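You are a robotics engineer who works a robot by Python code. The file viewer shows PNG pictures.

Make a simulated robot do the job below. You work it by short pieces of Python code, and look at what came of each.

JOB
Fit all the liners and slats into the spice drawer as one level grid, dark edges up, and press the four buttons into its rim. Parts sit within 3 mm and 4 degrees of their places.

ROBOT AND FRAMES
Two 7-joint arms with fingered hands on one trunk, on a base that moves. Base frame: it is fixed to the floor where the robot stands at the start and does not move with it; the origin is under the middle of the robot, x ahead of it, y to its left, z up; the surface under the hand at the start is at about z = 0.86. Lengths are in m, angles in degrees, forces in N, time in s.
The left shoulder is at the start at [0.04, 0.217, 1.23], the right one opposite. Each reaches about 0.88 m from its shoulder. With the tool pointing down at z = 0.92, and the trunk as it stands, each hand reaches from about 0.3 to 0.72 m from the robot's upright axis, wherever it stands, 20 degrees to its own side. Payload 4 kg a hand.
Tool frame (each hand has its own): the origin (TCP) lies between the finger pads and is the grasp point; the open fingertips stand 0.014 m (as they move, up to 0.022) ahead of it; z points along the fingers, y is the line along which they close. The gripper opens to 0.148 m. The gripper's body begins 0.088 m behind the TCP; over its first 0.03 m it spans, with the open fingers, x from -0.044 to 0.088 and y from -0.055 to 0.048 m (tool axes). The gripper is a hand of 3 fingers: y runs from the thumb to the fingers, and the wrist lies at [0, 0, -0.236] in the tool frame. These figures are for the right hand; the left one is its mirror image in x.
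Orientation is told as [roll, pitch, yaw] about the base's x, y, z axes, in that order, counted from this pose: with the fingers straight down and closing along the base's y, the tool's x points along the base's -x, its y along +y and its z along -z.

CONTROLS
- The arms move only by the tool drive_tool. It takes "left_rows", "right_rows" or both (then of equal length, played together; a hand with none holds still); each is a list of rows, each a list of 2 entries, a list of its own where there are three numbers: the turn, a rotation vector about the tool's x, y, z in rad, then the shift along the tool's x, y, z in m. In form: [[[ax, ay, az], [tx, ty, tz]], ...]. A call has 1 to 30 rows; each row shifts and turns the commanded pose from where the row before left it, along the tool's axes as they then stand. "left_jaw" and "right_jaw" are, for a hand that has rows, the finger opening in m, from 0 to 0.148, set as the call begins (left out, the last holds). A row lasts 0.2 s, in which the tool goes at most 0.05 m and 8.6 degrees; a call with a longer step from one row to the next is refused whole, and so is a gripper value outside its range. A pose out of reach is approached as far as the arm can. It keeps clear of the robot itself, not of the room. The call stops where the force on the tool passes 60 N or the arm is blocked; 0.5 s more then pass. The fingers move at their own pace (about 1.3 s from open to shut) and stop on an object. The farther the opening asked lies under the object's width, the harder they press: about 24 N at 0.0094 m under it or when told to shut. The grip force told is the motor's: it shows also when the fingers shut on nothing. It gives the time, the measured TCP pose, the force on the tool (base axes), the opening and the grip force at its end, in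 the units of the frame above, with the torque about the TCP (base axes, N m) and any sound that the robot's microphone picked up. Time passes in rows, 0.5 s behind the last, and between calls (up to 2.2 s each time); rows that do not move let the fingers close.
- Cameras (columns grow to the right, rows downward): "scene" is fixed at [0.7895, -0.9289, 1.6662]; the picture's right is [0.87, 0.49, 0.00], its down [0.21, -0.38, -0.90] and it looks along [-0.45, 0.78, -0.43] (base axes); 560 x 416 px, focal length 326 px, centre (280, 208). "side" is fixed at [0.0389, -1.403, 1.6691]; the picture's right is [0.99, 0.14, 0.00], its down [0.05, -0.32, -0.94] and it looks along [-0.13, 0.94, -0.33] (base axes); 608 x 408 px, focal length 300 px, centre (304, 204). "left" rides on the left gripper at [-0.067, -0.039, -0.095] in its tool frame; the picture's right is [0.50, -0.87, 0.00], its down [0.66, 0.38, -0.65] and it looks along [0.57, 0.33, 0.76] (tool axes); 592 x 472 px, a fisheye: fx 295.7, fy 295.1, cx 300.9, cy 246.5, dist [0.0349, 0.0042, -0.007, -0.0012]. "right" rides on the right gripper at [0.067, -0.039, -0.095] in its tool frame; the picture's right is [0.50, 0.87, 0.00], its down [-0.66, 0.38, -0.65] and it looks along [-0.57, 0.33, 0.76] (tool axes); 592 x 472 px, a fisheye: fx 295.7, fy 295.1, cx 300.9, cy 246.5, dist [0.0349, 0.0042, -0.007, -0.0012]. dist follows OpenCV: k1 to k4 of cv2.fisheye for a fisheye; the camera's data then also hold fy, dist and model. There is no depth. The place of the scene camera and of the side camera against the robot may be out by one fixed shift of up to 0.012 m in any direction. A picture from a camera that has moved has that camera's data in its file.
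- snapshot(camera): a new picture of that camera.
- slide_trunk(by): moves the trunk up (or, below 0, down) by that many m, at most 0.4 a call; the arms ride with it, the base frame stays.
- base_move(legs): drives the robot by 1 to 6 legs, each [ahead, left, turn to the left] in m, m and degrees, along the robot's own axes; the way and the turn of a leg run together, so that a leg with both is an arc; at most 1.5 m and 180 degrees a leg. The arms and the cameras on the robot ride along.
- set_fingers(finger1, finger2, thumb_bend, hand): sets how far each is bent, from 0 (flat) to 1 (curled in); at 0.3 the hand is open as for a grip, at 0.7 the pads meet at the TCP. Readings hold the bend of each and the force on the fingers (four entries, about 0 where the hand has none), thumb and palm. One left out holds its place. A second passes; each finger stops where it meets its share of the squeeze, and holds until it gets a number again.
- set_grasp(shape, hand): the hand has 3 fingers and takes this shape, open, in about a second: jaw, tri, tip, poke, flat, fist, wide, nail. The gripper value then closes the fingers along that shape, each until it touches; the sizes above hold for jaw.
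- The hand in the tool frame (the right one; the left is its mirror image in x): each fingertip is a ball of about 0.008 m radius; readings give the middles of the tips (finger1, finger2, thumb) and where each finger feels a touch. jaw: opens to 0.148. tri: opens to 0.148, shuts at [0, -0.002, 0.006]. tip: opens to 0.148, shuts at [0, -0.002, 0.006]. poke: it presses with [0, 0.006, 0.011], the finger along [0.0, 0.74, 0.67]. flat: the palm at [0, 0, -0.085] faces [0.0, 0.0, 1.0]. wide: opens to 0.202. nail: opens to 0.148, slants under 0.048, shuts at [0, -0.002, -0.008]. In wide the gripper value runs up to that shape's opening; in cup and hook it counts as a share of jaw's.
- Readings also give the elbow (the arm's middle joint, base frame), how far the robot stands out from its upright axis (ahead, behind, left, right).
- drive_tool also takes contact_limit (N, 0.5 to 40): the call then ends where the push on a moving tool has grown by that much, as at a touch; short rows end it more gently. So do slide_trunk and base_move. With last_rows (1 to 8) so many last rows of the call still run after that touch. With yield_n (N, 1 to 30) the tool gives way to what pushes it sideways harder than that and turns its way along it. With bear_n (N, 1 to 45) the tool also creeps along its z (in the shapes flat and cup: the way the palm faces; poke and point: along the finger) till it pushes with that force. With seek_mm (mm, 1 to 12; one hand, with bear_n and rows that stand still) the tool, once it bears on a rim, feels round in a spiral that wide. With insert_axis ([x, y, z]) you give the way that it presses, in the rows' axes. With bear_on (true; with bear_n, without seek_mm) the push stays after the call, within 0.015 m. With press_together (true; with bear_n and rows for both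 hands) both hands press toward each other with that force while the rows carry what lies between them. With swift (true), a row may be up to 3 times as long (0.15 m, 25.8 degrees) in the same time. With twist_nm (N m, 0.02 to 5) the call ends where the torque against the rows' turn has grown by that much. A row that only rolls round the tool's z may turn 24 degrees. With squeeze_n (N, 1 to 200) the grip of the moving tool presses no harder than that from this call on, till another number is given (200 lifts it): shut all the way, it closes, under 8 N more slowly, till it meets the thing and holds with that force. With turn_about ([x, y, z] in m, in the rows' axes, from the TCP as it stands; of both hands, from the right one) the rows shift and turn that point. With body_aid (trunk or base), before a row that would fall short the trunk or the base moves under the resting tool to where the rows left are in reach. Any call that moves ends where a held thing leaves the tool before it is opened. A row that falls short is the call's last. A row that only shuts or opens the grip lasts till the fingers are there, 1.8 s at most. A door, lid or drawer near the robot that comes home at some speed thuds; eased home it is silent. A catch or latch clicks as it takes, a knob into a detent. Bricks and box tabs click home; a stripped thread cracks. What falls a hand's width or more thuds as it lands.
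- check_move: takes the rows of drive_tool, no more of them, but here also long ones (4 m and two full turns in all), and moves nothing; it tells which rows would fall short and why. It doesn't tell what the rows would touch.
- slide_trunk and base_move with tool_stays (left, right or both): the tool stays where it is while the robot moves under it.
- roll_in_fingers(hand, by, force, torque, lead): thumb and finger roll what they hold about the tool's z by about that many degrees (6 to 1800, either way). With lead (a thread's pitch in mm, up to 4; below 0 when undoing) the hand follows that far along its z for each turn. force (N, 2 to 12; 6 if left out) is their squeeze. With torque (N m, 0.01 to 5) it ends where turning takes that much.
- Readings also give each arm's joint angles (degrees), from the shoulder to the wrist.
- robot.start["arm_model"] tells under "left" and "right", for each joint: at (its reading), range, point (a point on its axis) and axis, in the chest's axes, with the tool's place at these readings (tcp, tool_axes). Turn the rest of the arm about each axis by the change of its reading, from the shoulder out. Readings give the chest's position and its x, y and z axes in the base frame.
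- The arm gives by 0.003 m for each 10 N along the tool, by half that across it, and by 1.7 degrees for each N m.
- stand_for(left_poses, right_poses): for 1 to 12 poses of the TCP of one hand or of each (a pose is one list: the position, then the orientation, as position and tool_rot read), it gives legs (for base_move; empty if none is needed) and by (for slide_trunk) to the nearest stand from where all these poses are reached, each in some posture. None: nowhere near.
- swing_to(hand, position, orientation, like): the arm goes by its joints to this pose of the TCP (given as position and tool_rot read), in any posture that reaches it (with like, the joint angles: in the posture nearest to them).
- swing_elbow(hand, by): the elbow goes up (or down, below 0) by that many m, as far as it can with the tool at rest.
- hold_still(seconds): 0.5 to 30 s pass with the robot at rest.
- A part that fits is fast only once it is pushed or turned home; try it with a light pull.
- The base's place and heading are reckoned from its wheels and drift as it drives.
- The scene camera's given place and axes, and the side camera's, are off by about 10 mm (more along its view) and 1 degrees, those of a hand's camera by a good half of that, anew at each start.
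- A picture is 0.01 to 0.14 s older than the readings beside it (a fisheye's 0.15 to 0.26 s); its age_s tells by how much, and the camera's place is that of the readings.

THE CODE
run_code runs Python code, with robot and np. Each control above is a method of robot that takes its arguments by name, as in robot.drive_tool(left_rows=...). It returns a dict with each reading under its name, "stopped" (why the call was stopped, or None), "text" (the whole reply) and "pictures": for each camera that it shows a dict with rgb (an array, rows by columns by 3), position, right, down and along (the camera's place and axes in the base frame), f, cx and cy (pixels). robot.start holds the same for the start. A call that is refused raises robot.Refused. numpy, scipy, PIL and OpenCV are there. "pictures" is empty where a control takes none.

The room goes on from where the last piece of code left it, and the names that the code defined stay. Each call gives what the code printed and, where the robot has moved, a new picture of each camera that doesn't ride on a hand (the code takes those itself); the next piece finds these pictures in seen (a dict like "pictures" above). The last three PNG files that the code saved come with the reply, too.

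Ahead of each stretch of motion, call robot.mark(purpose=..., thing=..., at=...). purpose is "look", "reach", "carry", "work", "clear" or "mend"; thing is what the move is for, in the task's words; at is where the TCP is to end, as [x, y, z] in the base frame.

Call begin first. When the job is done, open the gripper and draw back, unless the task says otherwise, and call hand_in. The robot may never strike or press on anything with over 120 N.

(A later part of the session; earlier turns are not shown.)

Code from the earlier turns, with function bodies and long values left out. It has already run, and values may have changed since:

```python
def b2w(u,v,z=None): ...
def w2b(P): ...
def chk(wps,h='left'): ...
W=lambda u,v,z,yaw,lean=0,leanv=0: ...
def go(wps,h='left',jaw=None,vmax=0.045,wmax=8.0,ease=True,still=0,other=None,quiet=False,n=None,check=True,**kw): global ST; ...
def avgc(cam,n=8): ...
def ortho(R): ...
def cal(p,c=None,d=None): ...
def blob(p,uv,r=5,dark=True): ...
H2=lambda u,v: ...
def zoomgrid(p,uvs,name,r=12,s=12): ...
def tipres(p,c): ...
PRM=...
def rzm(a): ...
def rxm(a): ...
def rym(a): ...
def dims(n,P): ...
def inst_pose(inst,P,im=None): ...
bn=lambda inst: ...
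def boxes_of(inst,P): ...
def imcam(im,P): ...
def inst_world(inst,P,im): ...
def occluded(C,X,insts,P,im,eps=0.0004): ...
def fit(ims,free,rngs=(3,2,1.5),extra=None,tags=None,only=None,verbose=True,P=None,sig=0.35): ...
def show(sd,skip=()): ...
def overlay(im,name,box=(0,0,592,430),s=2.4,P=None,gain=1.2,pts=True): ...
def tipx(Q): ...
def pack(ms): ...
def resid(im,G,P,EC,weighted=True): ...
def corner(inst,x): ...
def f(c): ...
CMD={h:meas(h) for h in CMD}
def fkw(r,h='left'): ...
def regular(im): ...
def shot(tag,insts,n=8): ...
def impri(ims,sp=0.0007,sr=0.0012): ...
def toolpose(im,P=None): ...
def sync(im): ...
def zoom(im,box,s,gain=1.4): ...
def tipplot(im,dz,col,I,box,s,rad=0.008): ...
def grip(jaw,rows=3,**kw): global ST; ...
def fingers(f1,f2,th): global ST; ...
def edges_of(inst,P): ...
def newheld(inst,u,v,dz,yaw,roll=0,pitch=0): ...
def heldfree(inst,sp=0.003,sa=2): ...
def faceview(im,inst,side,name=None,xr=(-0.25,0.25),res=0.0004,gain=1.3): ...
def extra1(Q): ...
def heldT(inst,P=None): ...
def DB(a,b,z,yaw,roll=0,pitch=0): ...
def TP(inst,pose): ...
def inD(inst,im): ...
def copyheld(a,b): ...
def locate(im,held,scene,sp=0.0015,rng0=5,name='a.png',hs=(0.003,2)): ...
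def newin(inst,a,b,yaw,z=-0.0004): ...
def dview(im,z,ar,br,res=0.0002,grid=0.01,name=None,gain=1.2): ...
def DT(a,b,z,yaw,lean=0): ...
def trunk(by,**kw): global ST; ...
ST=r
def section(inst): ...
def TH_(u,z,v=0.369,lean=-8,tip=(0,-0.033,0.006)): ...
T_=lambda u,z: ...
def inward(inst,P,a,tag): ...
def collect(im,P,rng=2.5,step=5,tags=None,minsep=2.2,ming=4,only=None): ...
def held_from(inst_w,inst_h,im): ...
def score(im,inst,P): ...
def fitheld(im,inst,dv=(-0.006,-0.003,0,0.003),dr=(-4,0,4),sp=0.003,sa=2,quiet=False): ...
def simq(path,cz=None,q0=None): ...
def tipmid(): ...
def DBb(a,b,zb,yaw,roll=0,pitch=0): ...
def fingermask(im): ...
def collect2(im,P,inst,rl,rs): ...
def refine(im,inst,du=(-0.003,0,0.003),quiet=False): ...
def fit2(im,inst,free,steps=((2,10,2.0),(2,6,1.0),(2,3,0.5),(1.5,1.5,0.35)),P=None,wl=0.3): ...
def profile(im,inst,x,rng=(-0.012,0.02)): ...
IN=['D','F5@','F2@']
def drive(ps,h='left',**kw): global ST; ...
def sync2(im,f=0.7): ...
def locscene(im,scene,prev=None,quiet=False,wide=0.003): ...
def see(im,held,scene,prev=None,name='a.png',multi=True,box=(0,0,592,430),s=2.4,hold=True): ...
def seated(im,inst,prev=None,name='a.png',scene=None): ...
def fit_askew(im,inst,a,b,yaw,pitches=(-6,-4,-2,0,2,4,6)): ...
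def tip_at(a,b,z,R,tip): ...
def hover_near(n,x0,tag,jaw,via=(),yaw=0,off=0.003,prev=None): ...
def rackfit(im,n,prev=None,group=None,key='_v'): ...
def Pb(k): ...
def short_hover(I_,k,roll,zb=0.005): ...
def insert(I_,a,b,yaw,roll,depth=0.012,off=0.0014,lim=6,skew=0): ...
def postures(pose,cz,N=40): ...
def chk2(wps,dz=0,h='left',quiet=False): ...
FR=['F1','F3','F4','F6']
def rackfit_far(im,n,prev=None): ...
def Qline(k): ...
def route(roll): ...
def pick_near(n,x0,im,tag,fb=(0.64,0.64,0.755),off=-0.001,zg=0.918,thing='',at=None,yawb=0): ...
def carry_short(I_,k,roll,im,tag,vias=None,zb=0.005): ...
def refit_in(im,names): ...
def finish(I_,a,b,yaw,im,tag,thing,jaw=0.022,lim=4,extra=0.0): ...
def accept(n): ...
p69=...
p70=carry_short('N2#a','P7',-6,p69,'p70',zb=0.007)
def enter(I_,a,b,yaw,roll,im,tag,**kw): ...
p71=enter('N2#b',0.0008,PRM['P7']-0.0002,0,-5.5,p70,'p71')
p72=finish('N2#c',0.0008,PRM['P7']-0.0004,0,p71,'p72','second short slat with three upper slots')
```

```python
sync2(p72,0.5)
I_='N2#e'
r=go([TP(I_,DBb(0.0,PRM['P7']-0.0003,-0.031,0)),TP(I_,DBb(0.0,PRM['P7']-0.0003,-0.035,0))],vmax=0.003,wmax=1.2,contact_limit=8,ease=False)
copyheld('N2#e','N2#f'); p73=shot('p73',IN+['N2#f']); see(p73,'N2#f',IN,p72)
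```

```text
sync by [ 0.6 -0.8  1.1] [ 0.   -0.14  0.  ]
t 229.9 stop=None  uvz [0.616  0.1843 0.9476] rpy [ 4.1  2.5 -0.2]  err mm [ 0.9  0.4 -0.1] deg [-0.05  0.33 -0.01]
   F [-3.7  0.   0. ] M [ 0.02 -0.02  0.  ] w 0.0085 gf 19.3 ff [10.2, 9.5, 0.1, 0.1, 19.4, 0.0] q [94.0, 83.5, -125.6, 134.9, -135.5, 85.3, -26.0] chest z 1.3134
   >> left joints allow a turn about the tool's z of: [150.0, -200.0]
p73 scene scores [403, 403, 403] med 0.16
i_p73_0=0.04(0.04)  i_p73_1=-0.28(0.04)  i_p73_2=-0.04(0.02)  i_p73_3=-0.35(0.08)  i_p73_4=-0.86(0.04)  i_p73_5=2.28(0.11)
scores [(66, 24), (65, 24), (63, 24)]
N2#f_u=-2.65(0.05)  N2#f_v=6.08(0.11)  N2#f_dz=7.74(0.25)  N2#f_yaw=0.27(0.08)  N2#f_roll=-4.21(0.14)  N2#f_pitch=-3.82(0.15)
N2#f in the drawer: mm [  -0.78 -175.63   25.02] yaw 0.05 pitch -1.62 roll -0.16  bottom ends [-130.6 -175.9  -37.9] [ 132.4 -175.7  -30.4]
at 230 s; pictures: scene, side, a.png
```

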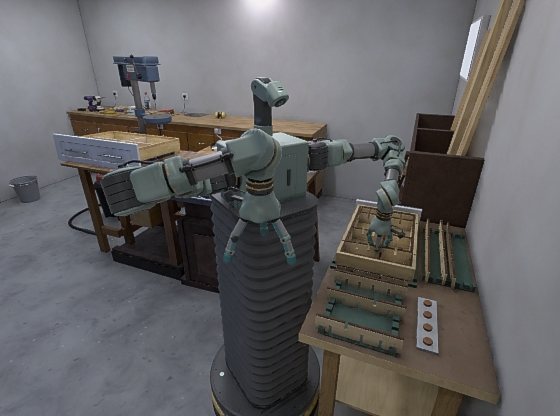

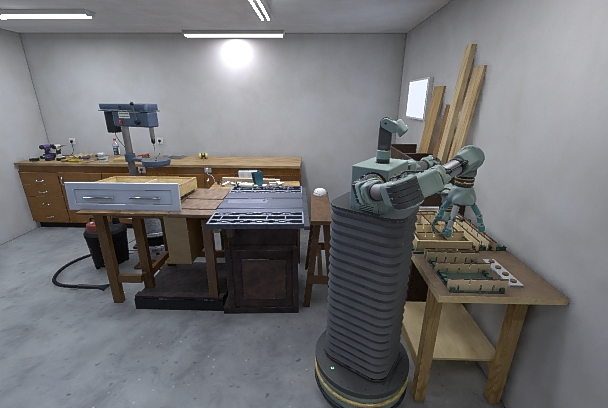

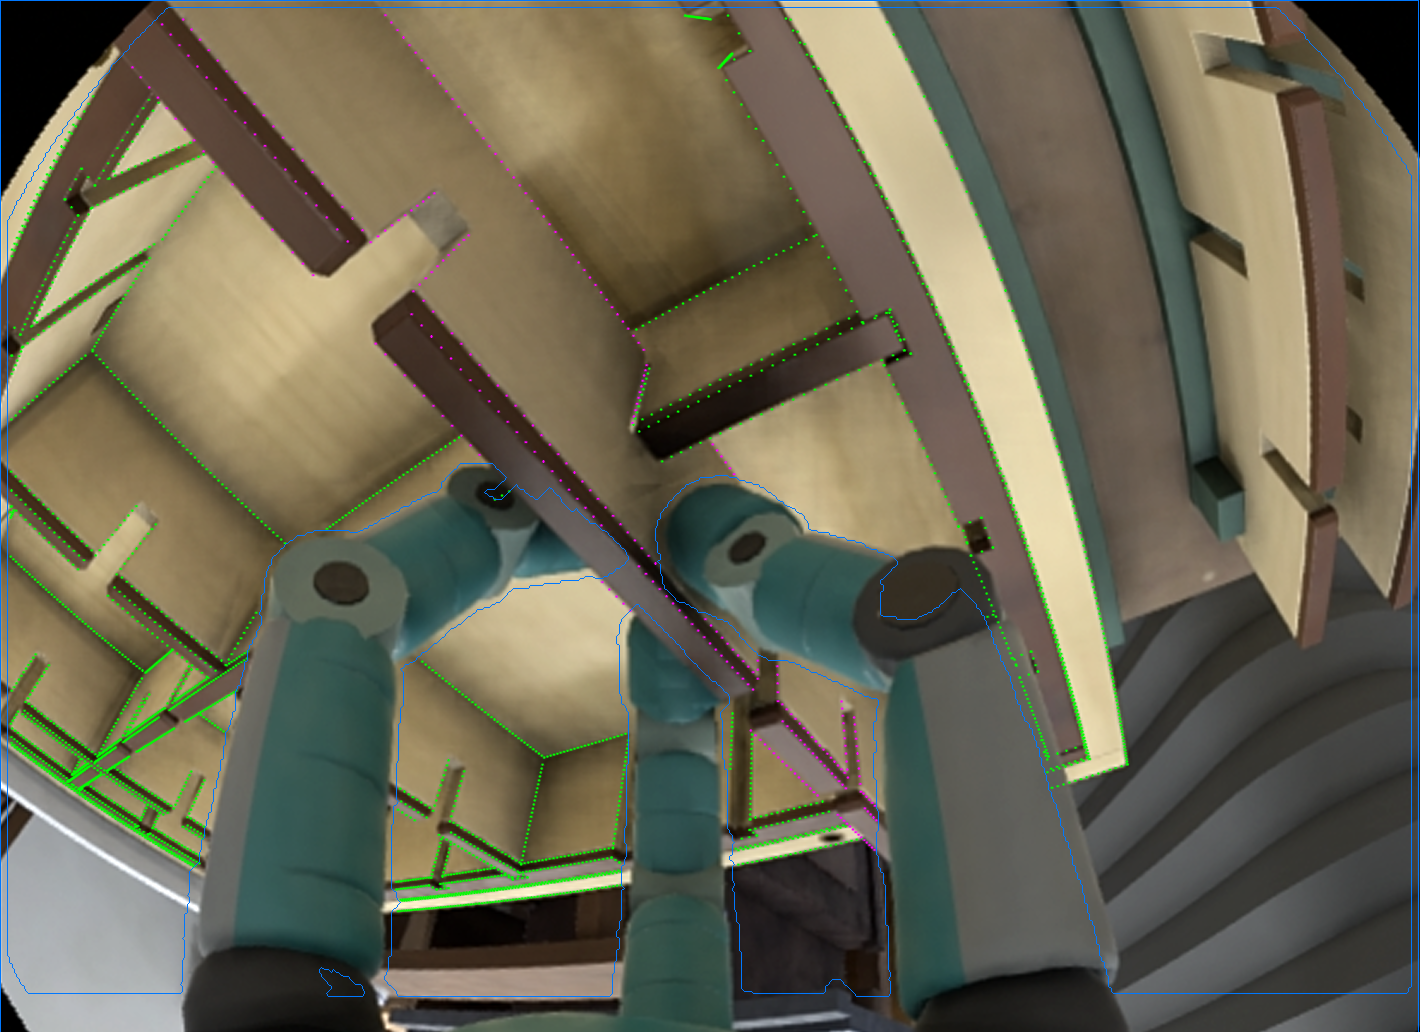

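```python
robot.mark(purpose='clear',thing='second short slat with three upper slots',at=[float(x) for x in CMD['left'][0]])
r=grip(0.022,2); n='N2@'; newin(n,0.0005,PRM['P7']-0.0003,0)
p74=shot('p74',IN+[n]); locscene(p74,IN,p73); fit_askew(p74,n,0.0005,PRM['P7']-0.0003,0,(-6,-4,-2,0,2)); overlay(p74,'a.png',gain=1.3)
```

```text
t 230.9 stop=None  uvz [0.6173 0.1839 0.948 ] rpy [ 3.9  2.4 -0.2]  err mm [ 2.2 -0.1  0.3] deg [-0.25  0.23 -0.  ]
   F [-0.1  0.7  0.3] M [-0.03  0.02  0.01] w 0.0199 gf 0.0 ff [0.1, 0.1, 0.0, 0.0, 0.1, 0.0] q [94.0, 83.5, -125.6, 134.7, -135.5, 85.2, -26.1] chest z 1.3134
   >> left joints allow a turn about the tool's z of: [150.0, -200.0]
   tips [[-0.0191, 0.0146, 0.0056], [0.0203, 0.0152, 0.0063], [-0.0002, -0.0103, 0.0054]] touch None mean F [-1.9   0.09 -0.19]
p74 scene scores [405, 404, 404] med 0.16
i_p74_0=0.08(0.03)  i_p74_1=-0.19(0.04)  i_p74_2=-0.11(0.02)  i_p74_3=0.31(0.08)  i_p74_4=-1.66(0.04)  i_p74_5=1.23(0.11)
[81, 81, 80, 79, 18]
N2@ in the drawer: mm [   0.6  -175.15    4.47] yaw 0.13 pitch -0.05 roll -0.21  bottom ends [-130.9 -175.7  -54.9] [ 132.2 -175.1  -54.6]
at 231 s; pictures: scene, side, a.png
```

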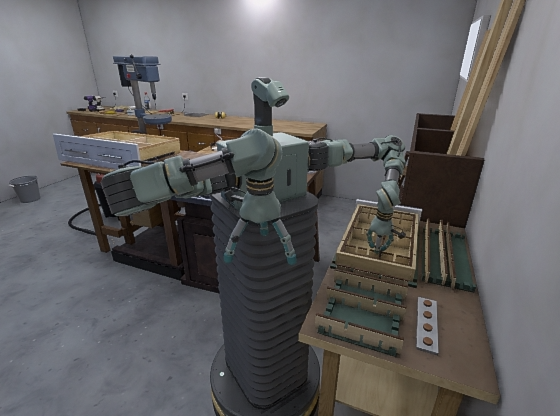

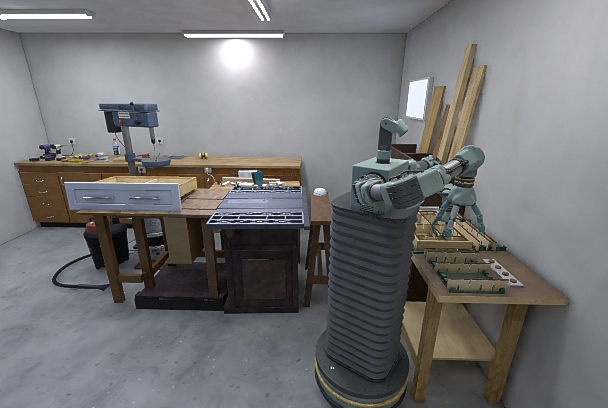

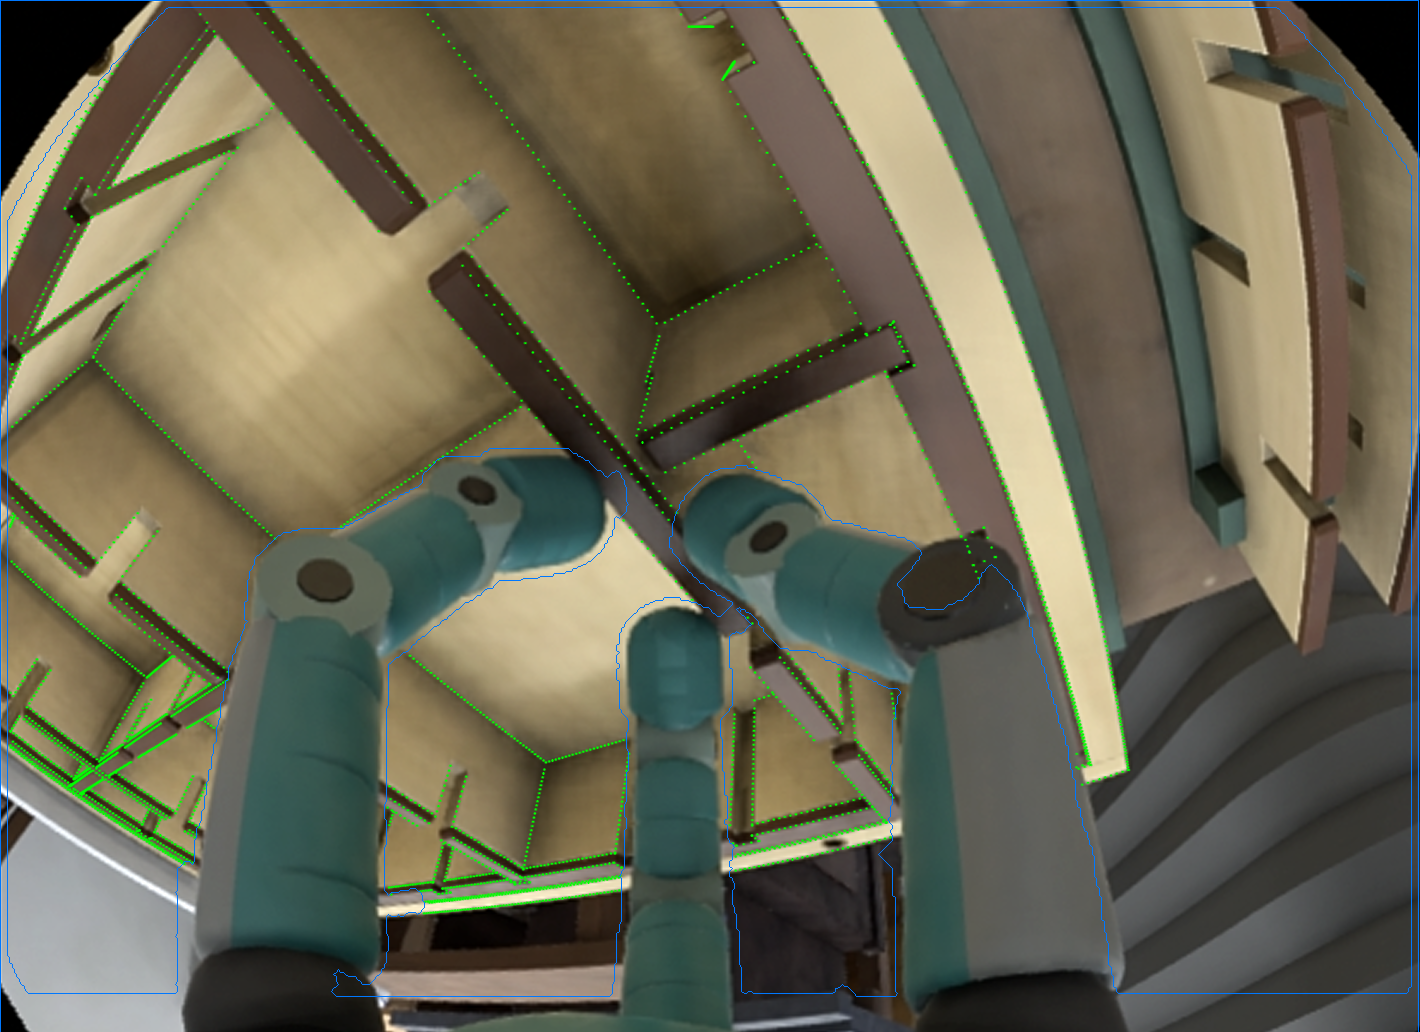

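```python
p75=shot('p75',IN+[n]); locscene(p75,IN,p74); fit_askew(p75,n,0.0005,PRM['P7']-0.0003,0,(-2,0,2)); overlay(p75,'a.png',gain=1.3); print(p75['tips'])
```

```text
p75 scene scores [408, 408, 408] med 0.16
i_p75_0=0.09(0.03)  i_p75_1=-0.18(0.03)  i_p75_2=-0.10(0.02)  i_p75_3=0.32(0.08)  i_p75_4=-1.66(0.04)  i_p75_5=1.23(0.11)
[80, 80, 79]
N2@ in the drawer: mm [   0.66 -175.17    4.47] yaw 0.13 pitch -0.06 roll -0.21  bottom ends [-130.8 -175.7  -54.9] [ 132.3 -175.1  -54.6]
[[-0.0191, 0.0146, 0.0056], [0.0203, 0.0152, 0.0063], [-0.0002, -0.0103, 0.0054]]
at 231 s; pictures: a.png
```

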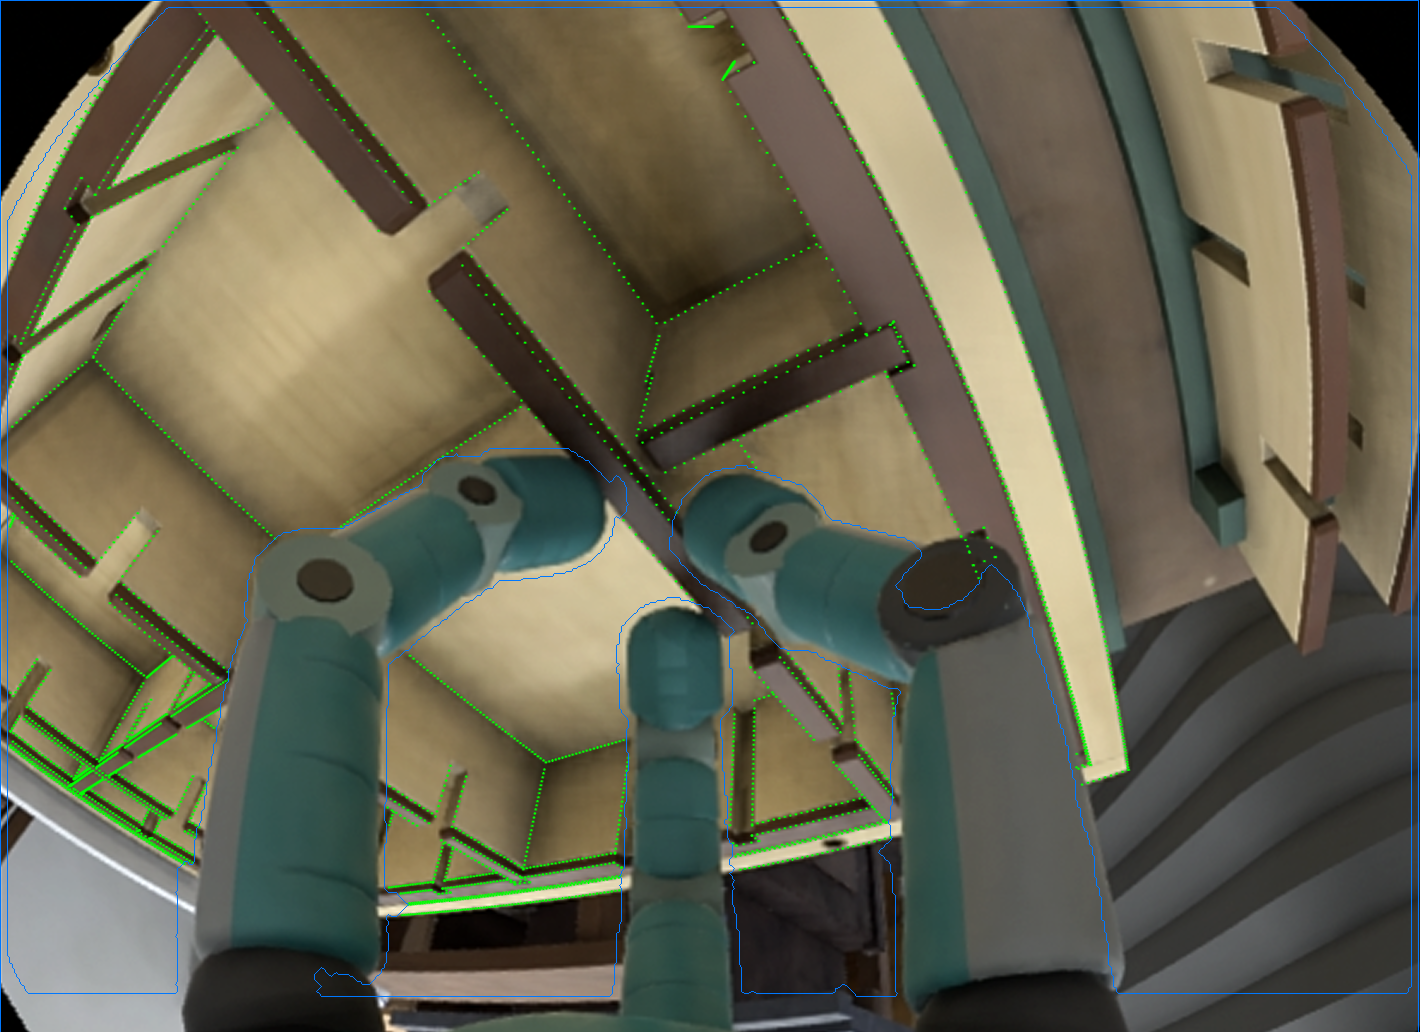

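```python
def rest(t=0.5):
    global ST
    ST=robot.hold_still(seconds=t); return ST
rest()
p75=shot('p75',IN+[n]); locscene(p75,IN,p74); fit_askew(p75,n,0.0005,PRM['P7']-0.0003,0,(-2,0,2)); overlay(p75,'a.png',gain=1.3); print(p75['tips'])
```

```text
p75 scene scores [406, 406, 405] med 0.16
i_p75_0=0.08(0.04)  i_p75_1=-0.17(0.04)  i_p75_2=-0.09(0.02)  i_p75_3=0.25(0.07)  i_p75_4=-1.87(0.04)  i_p75_5=1.48(0.11)
[87, 86, 86]
N2@ in the drawer: mm [   0.46 -174.99   -1.6 ] yaw 0.01 pitch 0.15 roll -0.20  bottom ends [-131.2 -175.2  -60.5] [ 131.8 -175.2  -61.2]
[[-0.0154, 0.0101, 0.0061], [0.0173, 0.0102, 0.006], [0.0001, -0.0183, 0.0065]]
at 231 s; pictures: scene, side, a.png
```

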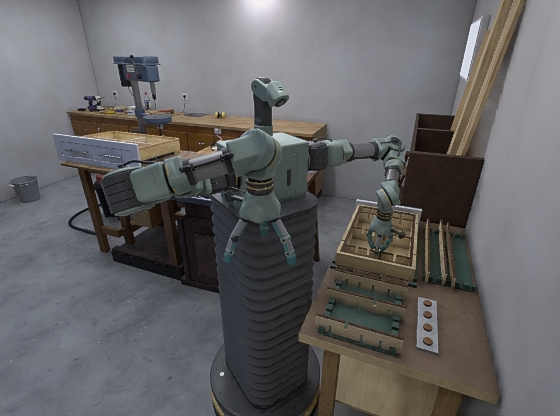

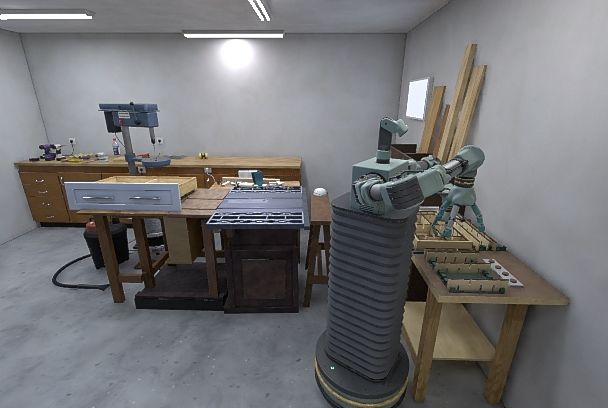

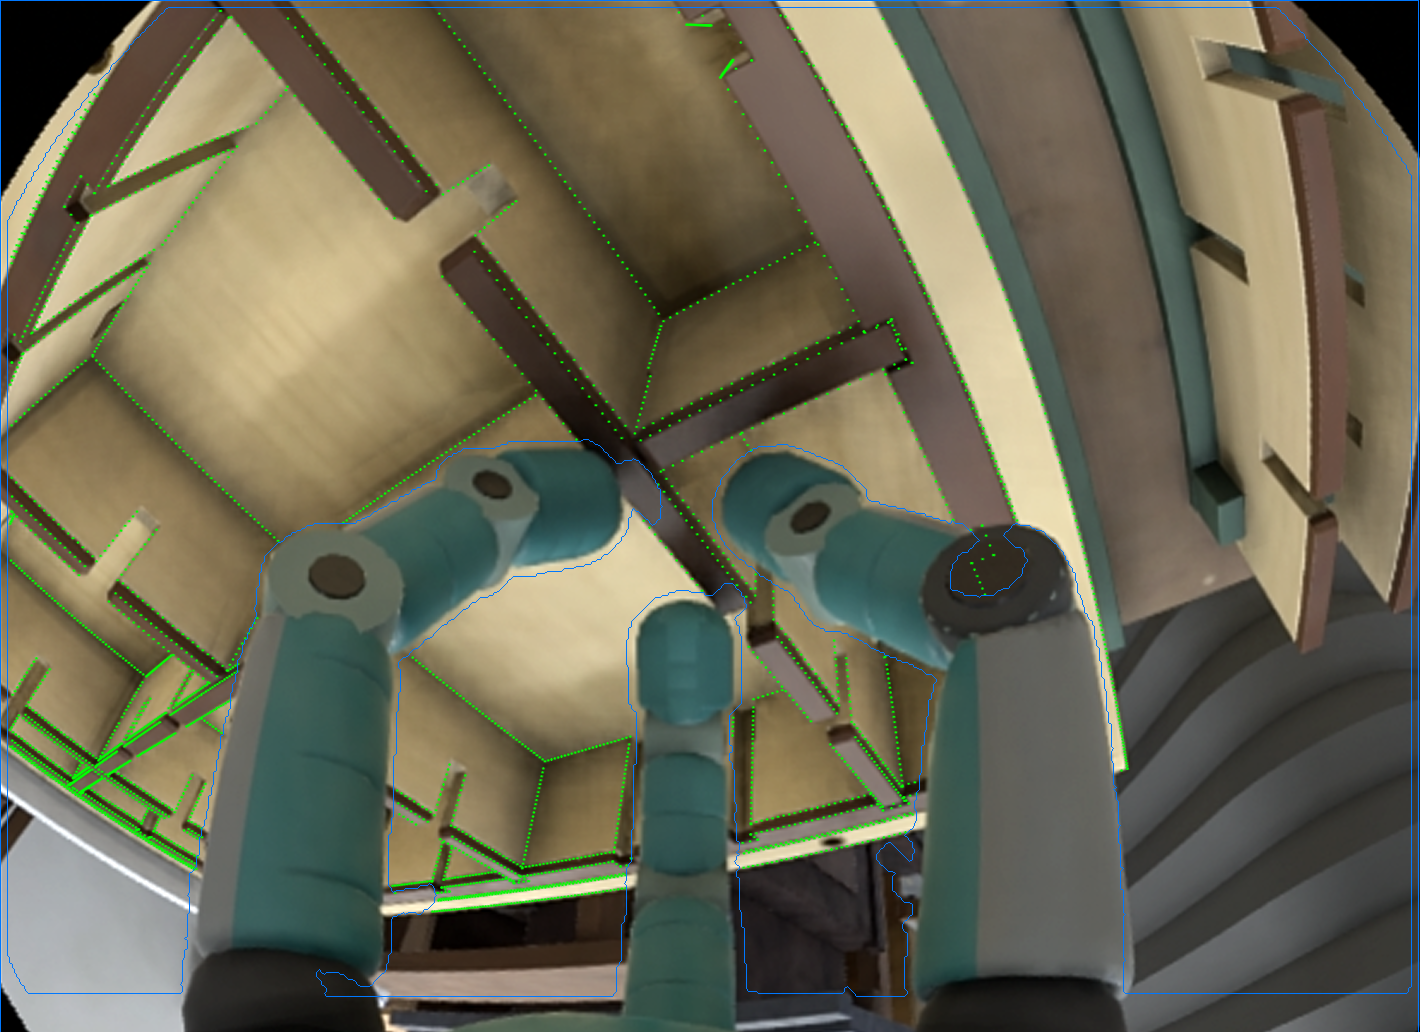

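```python
accept('N2@'); sync2(p75,0.4)
def hover_far(n,tag,via,yaw,du,lean=0,jaw=0.022,x0=0):
    tgt=W(PRM[n+'_u']+du,PRM[n+'_v']+x0,0.948,yaw-0.3,lean)
    r=go(list(via)+[W(PRM[n+'_u']+du-0.018,PRM[n+'_v']+x0,0.963,yaw-0.3,lean),tgt],jaw=jaw)
    im=shot(tag,IN+FR); rackfit_far(im,n); print(ST['left_fingertips'],w2b(toolpose(im)[0])); return im
robot.mark(purpose='reach',thing='long slat with four upper slots',at=[float(x) for x in b2w(0.905,0.3595,0.918)])
p0,R_=CMD['left']
p76=hover_far('F4','p76',[(p0+b2w(0.008,0.004,0.02),R_),W(0.75,0.28,0.985,50)],90,-0.003)
```

```text
sync by [ 0.8 -0.2  0.4] [-0.07  0.   -0.03]
t 235.5 stop=None  uvz [0.9019 0.3613 0.9468] rpy [-0.1  0.  89.5]  err mm [ 2.6  1.8 -1.2] deg [-0.  -0.1 -0.2]
   F [ 0.1 -0.2  0.1] M [ 0.01 -0.    0.  ] w 0.0211 gf 0.1 ff [0.0, 0.0, 0.1, 0.0, 0.0, 0.0] q [83.3, 72.6, -114.3, 50.3, -92.3, 76.9, -14.3] chest z 1.3201
   >> left joints allow a turn about the tool's z of: [150.0, -180.0]
p76 scene scores [522, 522, 522] med 0.20
i_p76_0=0.24(0.03)  i_p76_1=-0.05(0.03)  i_p76_2=-0.10(0.02)  i_p76_3=-1.31(0.05)  i_p76_4=-0.75(0.10)  i_p76_5=0.40(0.10)
F1 814.3 363.7 roll -0.3; F3 874.9 374.2 roll 0.7; F4 902.4 359.7 roll -5.3;
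[[-0.0154, 0.0101, 0.0061], [0.0152, 0.0104, 0.0059], [0.0002, -0.0188, 0.0061]] [0.9    0.3608 0.9463]
at 236 s; pictures: scene, side, a.png
```

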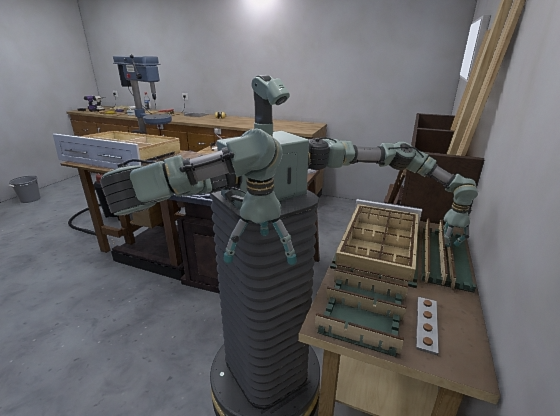

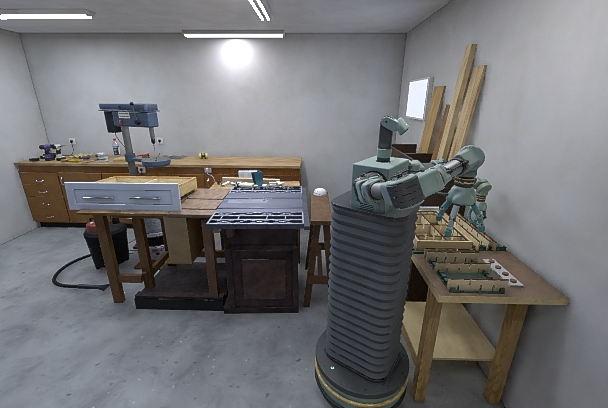

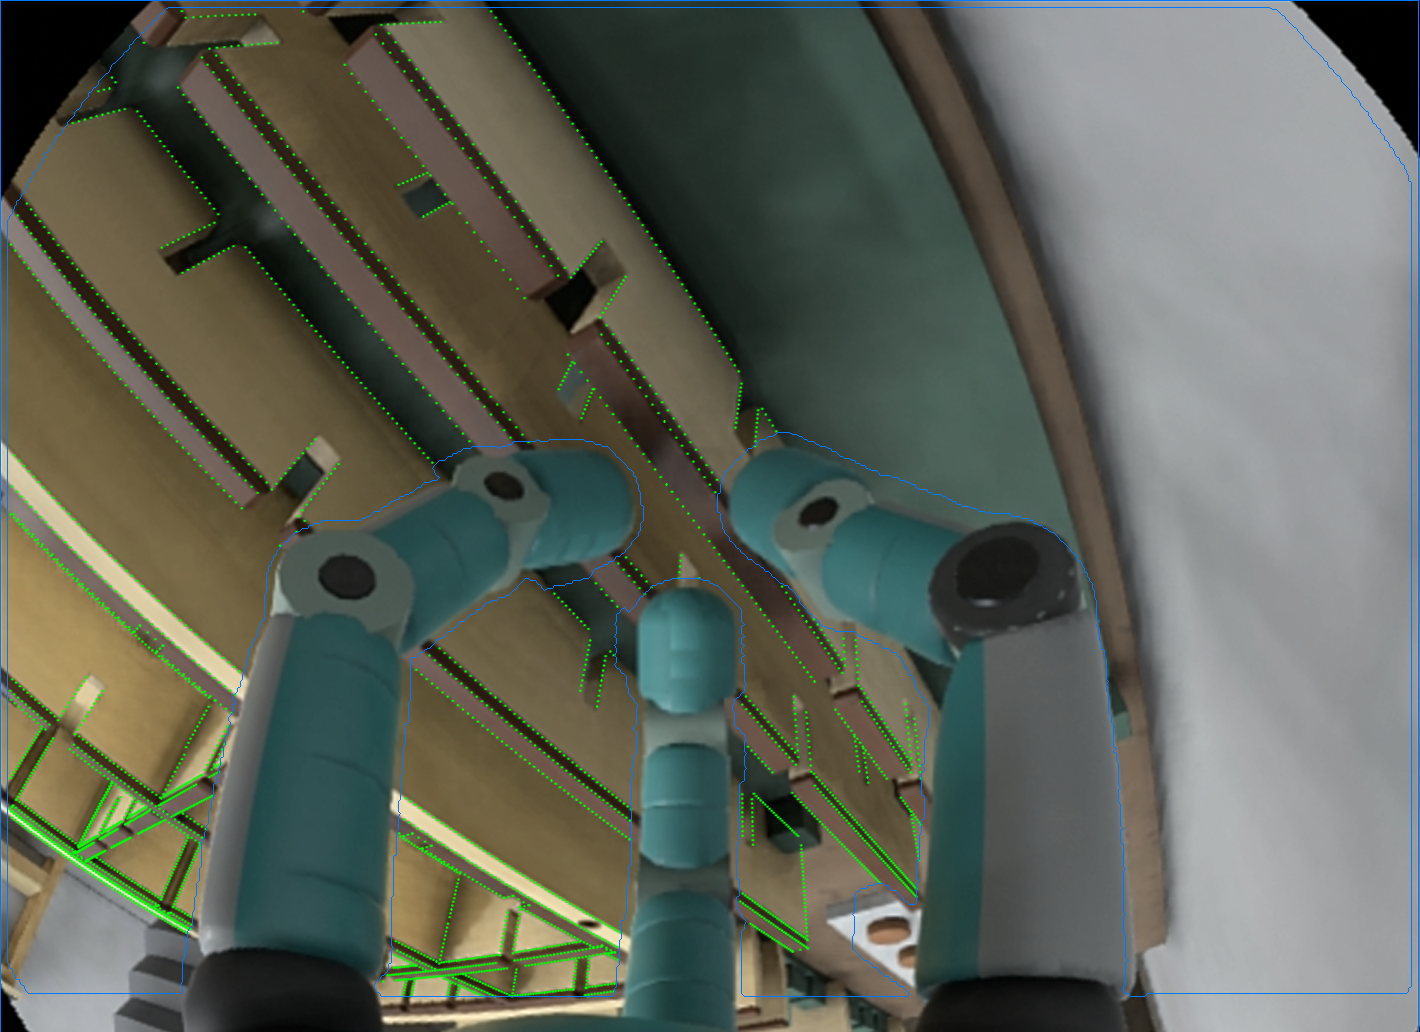

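```python
sync2(p76,0.8); v=PRM['F4_v']
r=go([W(0.8992,v,0.938,89.7),W(0.8992,v,0.9295,89.7),W(0.9095,v,0.9185,89.7)],vmax=0.004,contact_limit=3.5,ease=False)
print(r['left_fingertips'],r.get('left_touch'))
def grip_lift(n,im,tag,group,x0,yawb,thing,at,fb=(0.643,0.643,0.755),rows=(0.002,0.006,0.011,0.016,0.021,0.026)):
    r=fingers(*fb)
    p0,R_=CMD['left']; Fy=R_[:,1]@np.array(r['left_force']); sh=R_[:,1]*np.clip(Fy*0.0008,-0.003,0.003); print('relief',Fy)
    robot.mark(purpose='carry',thing=thing,at=[float(x) for x in at])
    r=drive([(p0+sh+[0,0,z],R_) for z in rows]); print(r['left_bend'],r['left_fingertips'],r.get('left_touch'))
    group.remove(n); inst=n+'#a'
    newheld(inst,-x0,tipmid()+0.001,0.0075,yawb,0,0)
    im2=shot(tag,IN+group+[inst])
    fitheld(im2,inst,dv=(-0.002,0,0.002,0.004),dr=(-8,-4,0,4,8),quiet=True)
    see(im2,inst,IN+group,im,multi=False); return im2
if not r['stopped']: p77=grip_lift('F4',p76,'p77',FR,0,0,'long slat with four upper slots',DT(PRM['Qa'],0,0.015,90)[0])
```

```text
sync by [ 0.5  1.1 -1.3] [ 0.18 -0.1  -0.25]
t 237.9 stop=None  uvz [0.9106 0.3602 0.918 ] rpy [ 0.5  0.3 89.9]  err mm [ 1.1  0.6 -0.5] deg [-0.3  0.5  0.2]
   F [0.5 0.1 0.4] M [-0.01  0.    0.01] w 0.0208 gf 0.1 ff [0.2, 0.4, 0.0, 0.1, 0.1, 0.0] q [75.7, 66.9, -112.3, 39.1, -85.4, 75.8, -20.2] chest z 1.3201
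   >> left joints allow a turn about the tool's z of: [150.0, -190.0]
[[-0.0154, 0.0101, 0.0061], [0.0152, 0.0104, 0.0059], [0.0002, -0.0188, 0.0061]] [None, [0.0166, 0.0016, 0.0068], None]
t 239.0 stop=None  uvz [0.911  0.3603 0.9177] rpy [ 0.5  0.2 89.9]  err mm [ 1.5  0.6 -0.8] deg [-0.2  0.5  0.2]
   F [0.5 0.2 0.2] M [-0.03  0.   -0.06] w 0.0091 gf 20.9 ff [10.0, 10.9, 0.0, 0.0, 20.8, 0.1] q [75.7, 66.8, -112.3, 39.1, -85.4, 75.7, -20.1] chest z 1.3201
   bend [0.63, 0.62, 0.71] tips [[-0.0159, 0.0136, 0.0064], [0.0171, 0.0141, 0.0074], [0.0001, -0.0037, 0.0039]] touch [[-0.0165, 0.0096, 0.0062], [0.0166, 0.0087, 0.0052], [0.0004, 0.0013, 0.0049]]
relief -0.5311675279480583
t 240.8 stop=None  uvz [0.9116 0.3595 0.9463] rpy [ 0.5  0.2 89.9]  err mm [ 1.7 -0.2  1.8] deg [-0.2  0.5  0.2]
   F [ 0.   0.3 -1.7] M [-0.03  0.01 -0.01] w 0.009 gf 22.9 ff [10.8, 11.6, 0.1, 0.0, 22.4, 0.0] q [81.3, 69.4, -113.6, 43.4, -89.9, 78.8, -18.4] chest z 1.3201
   >> left joints allow a turn about the tool's z of: [150.0, -190.0]
[0.63, 0.62, 0.72] [[-0.0162, 0.0154, 0.0062], [0.0171, 0.0141, 0.0074], [-0.0003, -0.0032, 0.004]] [[-0.0168, 0.0087, 0.0068], [0.0175, 0.0084, 0.0059], [0.0006, 0.0012, 0.0058]]
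p77 scene scores [360, 357, 357] med 0.22
i_p77_0=0.15(0.04)  i_p77_1=-0.18(0.06)  i_p77_2=0.03(0.04)  i_p77_3=-1.21(0.14)  i_p77_4=-0.70(0.18)  i_p77_5=0.43(0.21)
scores [(74, 35), (73, 34), (73, 34)]
F4#a_u=0.27(0.05)  F4#a_v=8.48(0.07)  F4#a_dz=6.92(0.14)  F4#a_yaw=0.15(0.04)  F4#a_roll=-7.54(0.09)  F4#a_pitch=-1.13(0.11)
F4#a in the drawer: mm [286.66  -3.67  19.77] yaw 90.36 pitch -1.05 roll -7.22  bottom ends [ 295.5 -233.4  -43.2] [292.7 228.3 -34.7]
at 241 s; pictures: scene, side, a.png
```

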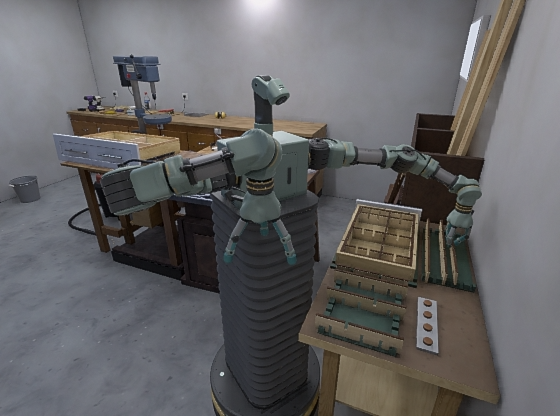

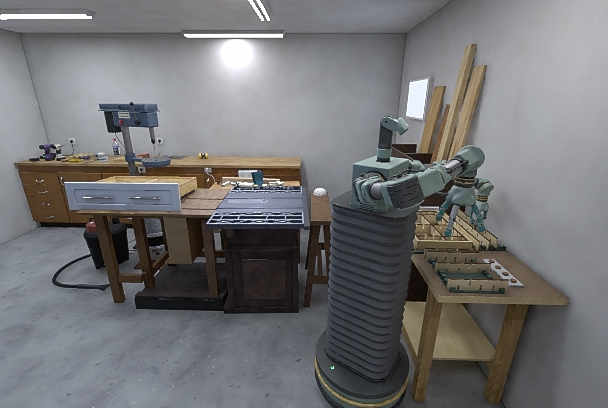

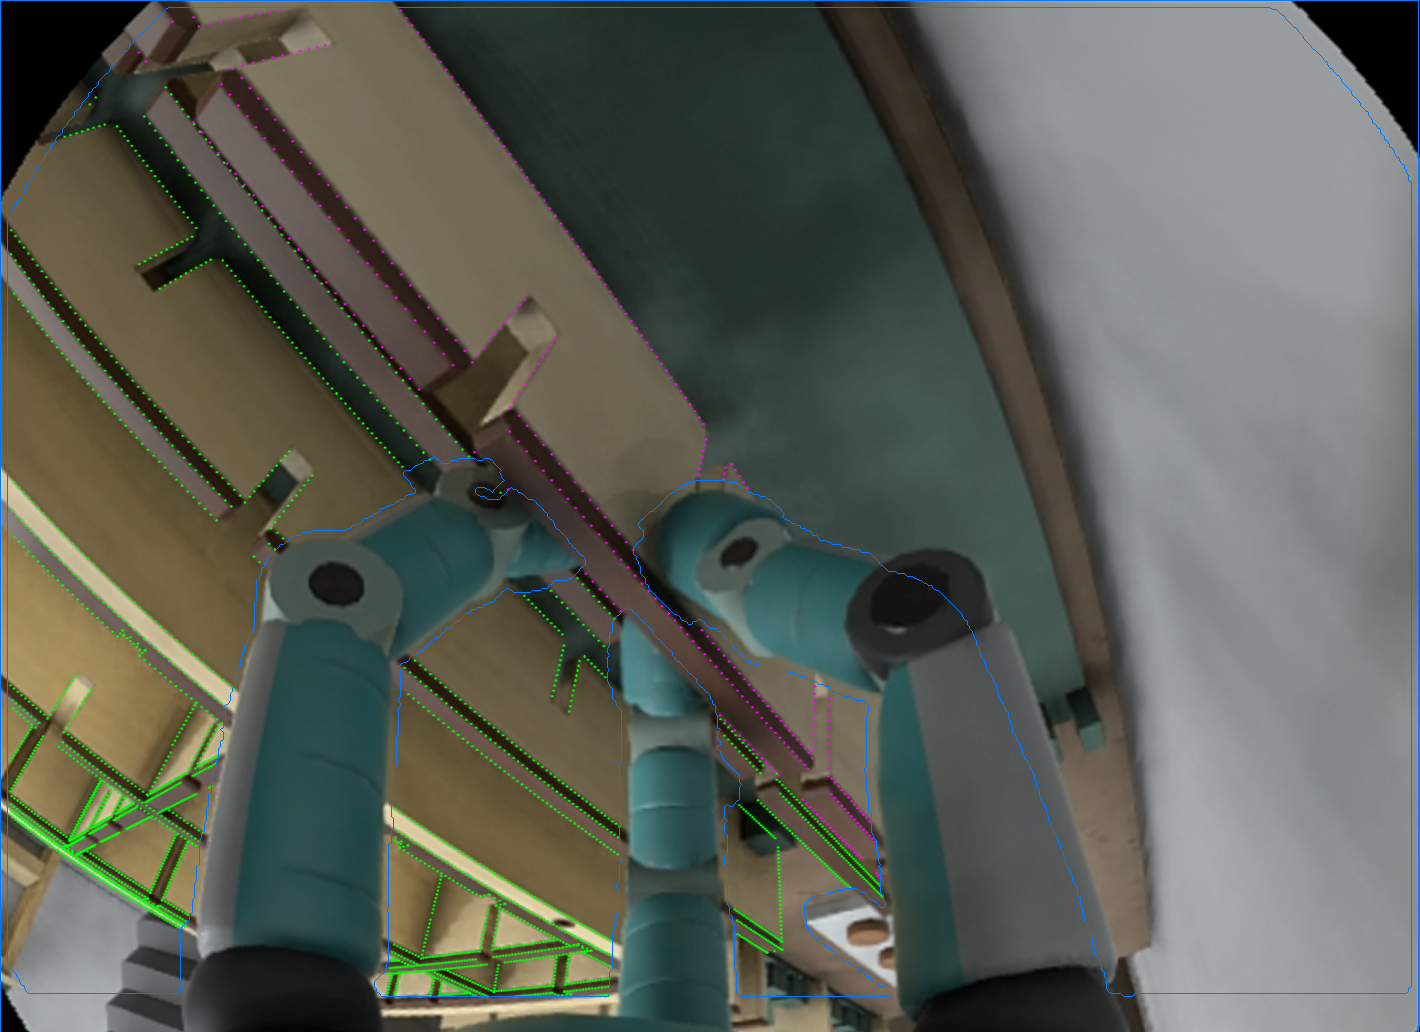

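```python
def carry_long(I_,k,roll,im,tag,vias=None,zb=0.008):
    sync2(im,0.6); aq,sk=Qline(k); oD,RD=inst_pose('D',PRM); p0,R_=CMD['left']; a0=(RD.T@(p0-oD))[0]
    hov=TP(I_,DBb(aq-0.0015*np.sign(roll),-0.0002,zb,90+sk,roll=roll))
    if vias is None: vias=[(p0+[0,0,0.035],R_),TP(I_,DBb(a0-0.012,-0.001,0.014,90,roll=roll)),TP(I_,DBb(a0-0.08,0,0.024,90,roll=roll)),TP(I_,DBb(aq+0.035,0,0.02,90+sk,roll=roll))]
    r=go(vias+[hov],vmax=0.03)
    J_=I_[:3]+'b'; copyheld(I_,J_); im2=shot(tag,IN+[J_]); see(im2,J_,IN); print(r['left_bend'],r['left_fingertips']); return im2
p78=carry_long('F4#a','Qa',-5.5,p77,'p78')
refit_in(p78,['N3@','N7@','N4@','F6@','N6@','N2@']); inD('F4#b',p78); print(Qline('Qa'))
```

```text
sync by [ 0.2 -0.1  0.6] [-0.05  0.19  0.12]
t 245.2 stop=None  uvz [0.5387 0.3646 0.9912] rpy [ 2.1  1.4 89.6]  err mm [ 0.7 -0.2 -1.3] deg [-0.26  0.06  0.09]
   F [-0.1 -0.3 -1.1] M [-0.03  0.    0.  ] w 0.009 gf 22.6 ff [11.1, 11.7, 0.1, 0.1, 22.9, 0.0] q [97.2, 131.6, -113.9, 135.5, -134.1, 97.6, 9.7] chest z 1.3213
   >> left joints allow a turn about the tool's z of: [280.0, -190.0]
p78 scene scores [372, 372] med 0.15
i_p78_0=0.12(0.04)  i_p78_1=0.04(0.05)  i_p78_2=-0.06(0.03)  i_p78_3=0.45(0.12)  i_p78_4=1.16(0.11)  i_p78_5=2.09(0.10)
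scores [(63, 35), (63, 35), (63, 35)]
F4#b_u=0.42(0.05)  F4#b_v=8.52(0.06)  F4#b_dz=7.23(0.19)  F4#b_yaw=0.39(0.03)  F4#b_roll=-7.82(0.20)  F4#b_pitch=-1.09(0.11)
F4#b in the drawer: mm [-83.64   1.21  67.61] yaw 90.19 pitch 0.15 roll -5.67  bottom ends [ -77.  -229.8    9.3] [-78.5 232.    8.1]
[0.62, 0.62, 0.72] [[-0.0162, 0.0154, 0.0062], [0.0171, 0.0141, 0.0074], [-0.0003, -0.0032, 0.004]]
p78 507 median |r| 0.12 px
N3@ a0.8 b-232.7 y0.02  N7@ a1.0 b232.6 y0.00  N4@ a0.7 b-8.6 y-0.01  F6@ a17.0 b-0.2 y0.03  N6@ a0.7 b167.0 y-0.04  N2@ a0.7 b-175.0 y-0.01
F4#b in the drawer: mm [-83.56   0.88  67.6 ] yaw 90.22 pitch 0.13 roll -5.67  bottom ends [ -76.8 -230.1    9.2] [-78.6 231.7   8.2]
(np.float64(-0.08096999565806434), np.float64(-0.02812446287841068))
at 245 s; pictures: scene, side, a.png
```

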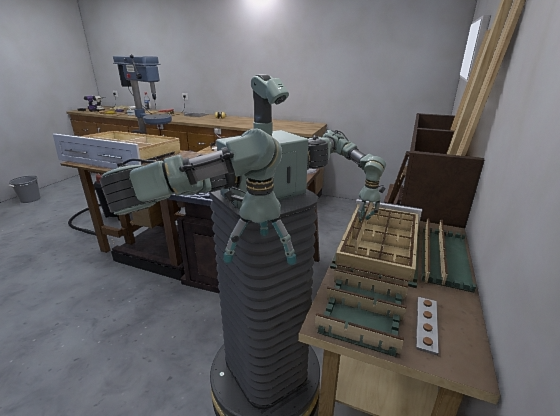

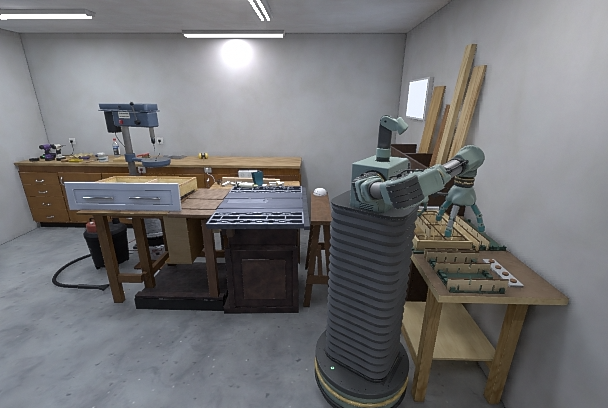

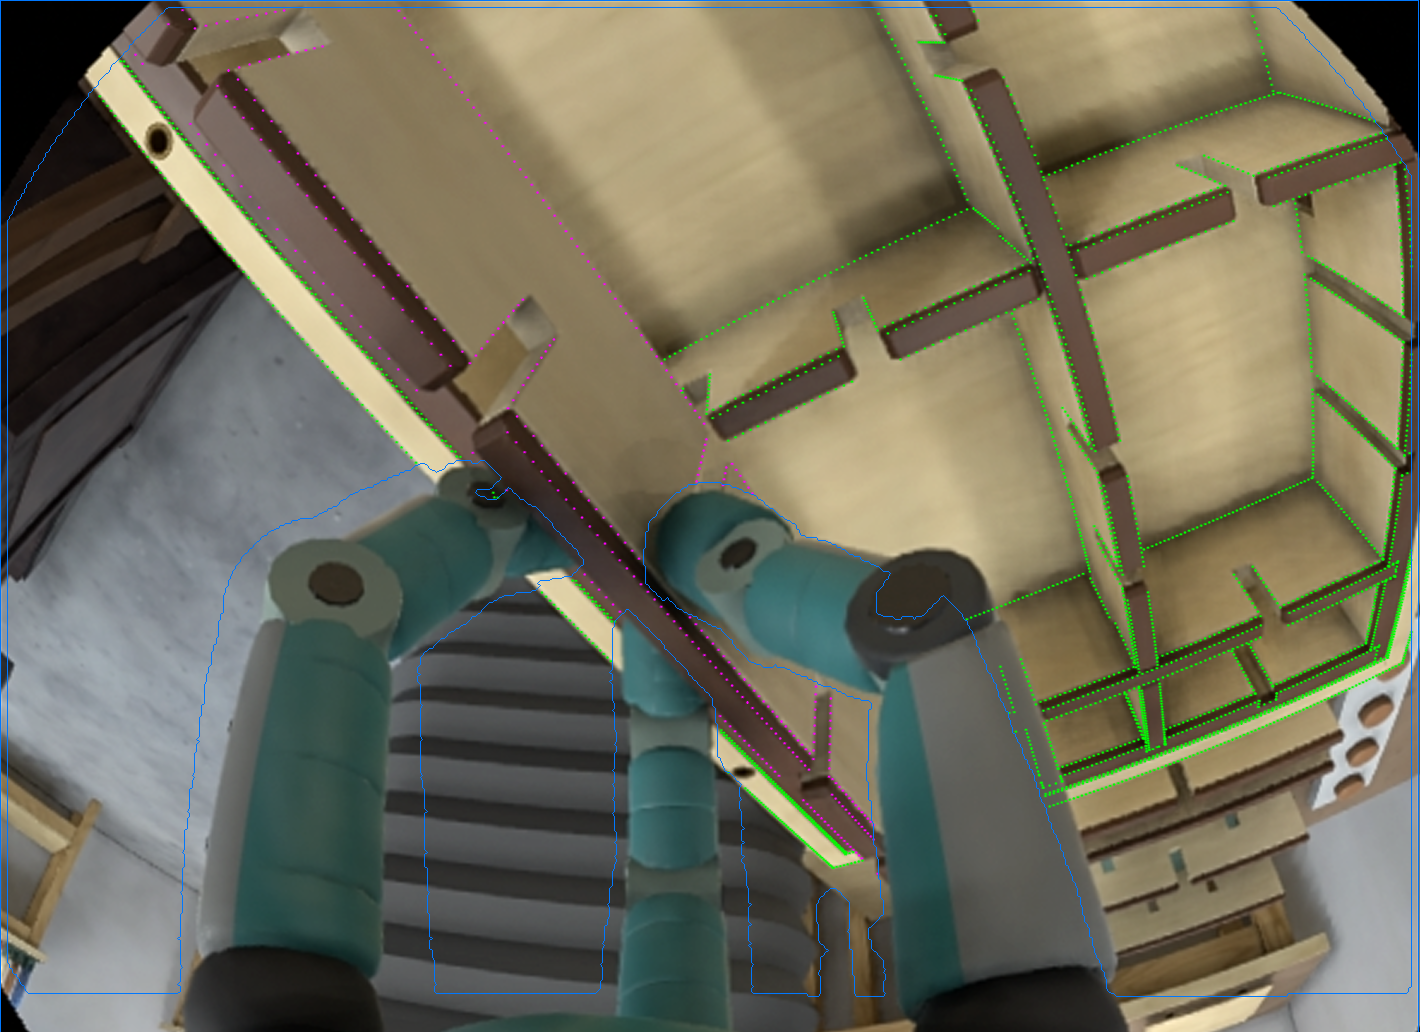

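```python
aq,sk=Qline('Qa')
p79=enter('F4#b',aq,-0.0002,90,-5.5,p78,'p79',off=0.0015,skew=sk,lim=5)
```

```text
sync by [1.6 0.8 0.3] [-0.09  0.09  0.05]
t 248.4 stop=None  uvz [0.5404 0.3627 0.9709] rpy [ 6.8  1.1 89.4]  err mm [ 0.  -1.9 -0.9] deg [ 0.03  0.36 -0.  ]
   F [-0.5 -0.1 -0.7] M [-0.01  0.03 -0.02] w 0.0091 gf 22.8 ff [11.5, 11.6, 0.1, 0.0, 22.9, 0.0] q [98.1, 127.5, -118.4, 131.8, -133.4, 98.0, 10.1] chest z 1.3193
   >> left joints allow a turn about the tool's z of: [210.0, -190.0]
p79 scene scores [371, 371, 371] med 0.18
i_p79_0=0.20(0.03)  i_p79_1=-0.06(0.05)  i_p79_2=-0.07(0.03)  i_p79_3=0.21(0.09)  i_p79_4=0.77(0.09)  i_p79_5=1.69(0.07)
scores [(62, 36), (62, 36), (62, 36)]
F4#c_u=0.57(0.04)  F4#c_v=8.63(0.06)  F4#c_dz=7.23(0.16)  F4#c_yaw=0.64(0.03)  F4#c_roll=-7.98(0.18)  F4#c_pitch=-0.84(0.11)
F4#c in the drawer: mm [-81.89  -0.16  48.05] yaw 90.16 pitch -0.03 roll -1.36  bottom ends [ -79.9 -231.   -11.3] [-81.1 230.8 -11. ]
[0.62, 0.62, 0.72] [[-0.0162, 0.0154, 0.0062], [0.0171, 0.0141, 0.0074], [-0.0003, -0.0032, 0.004]]
at 248 s; pictures: scene, side, a.png
```

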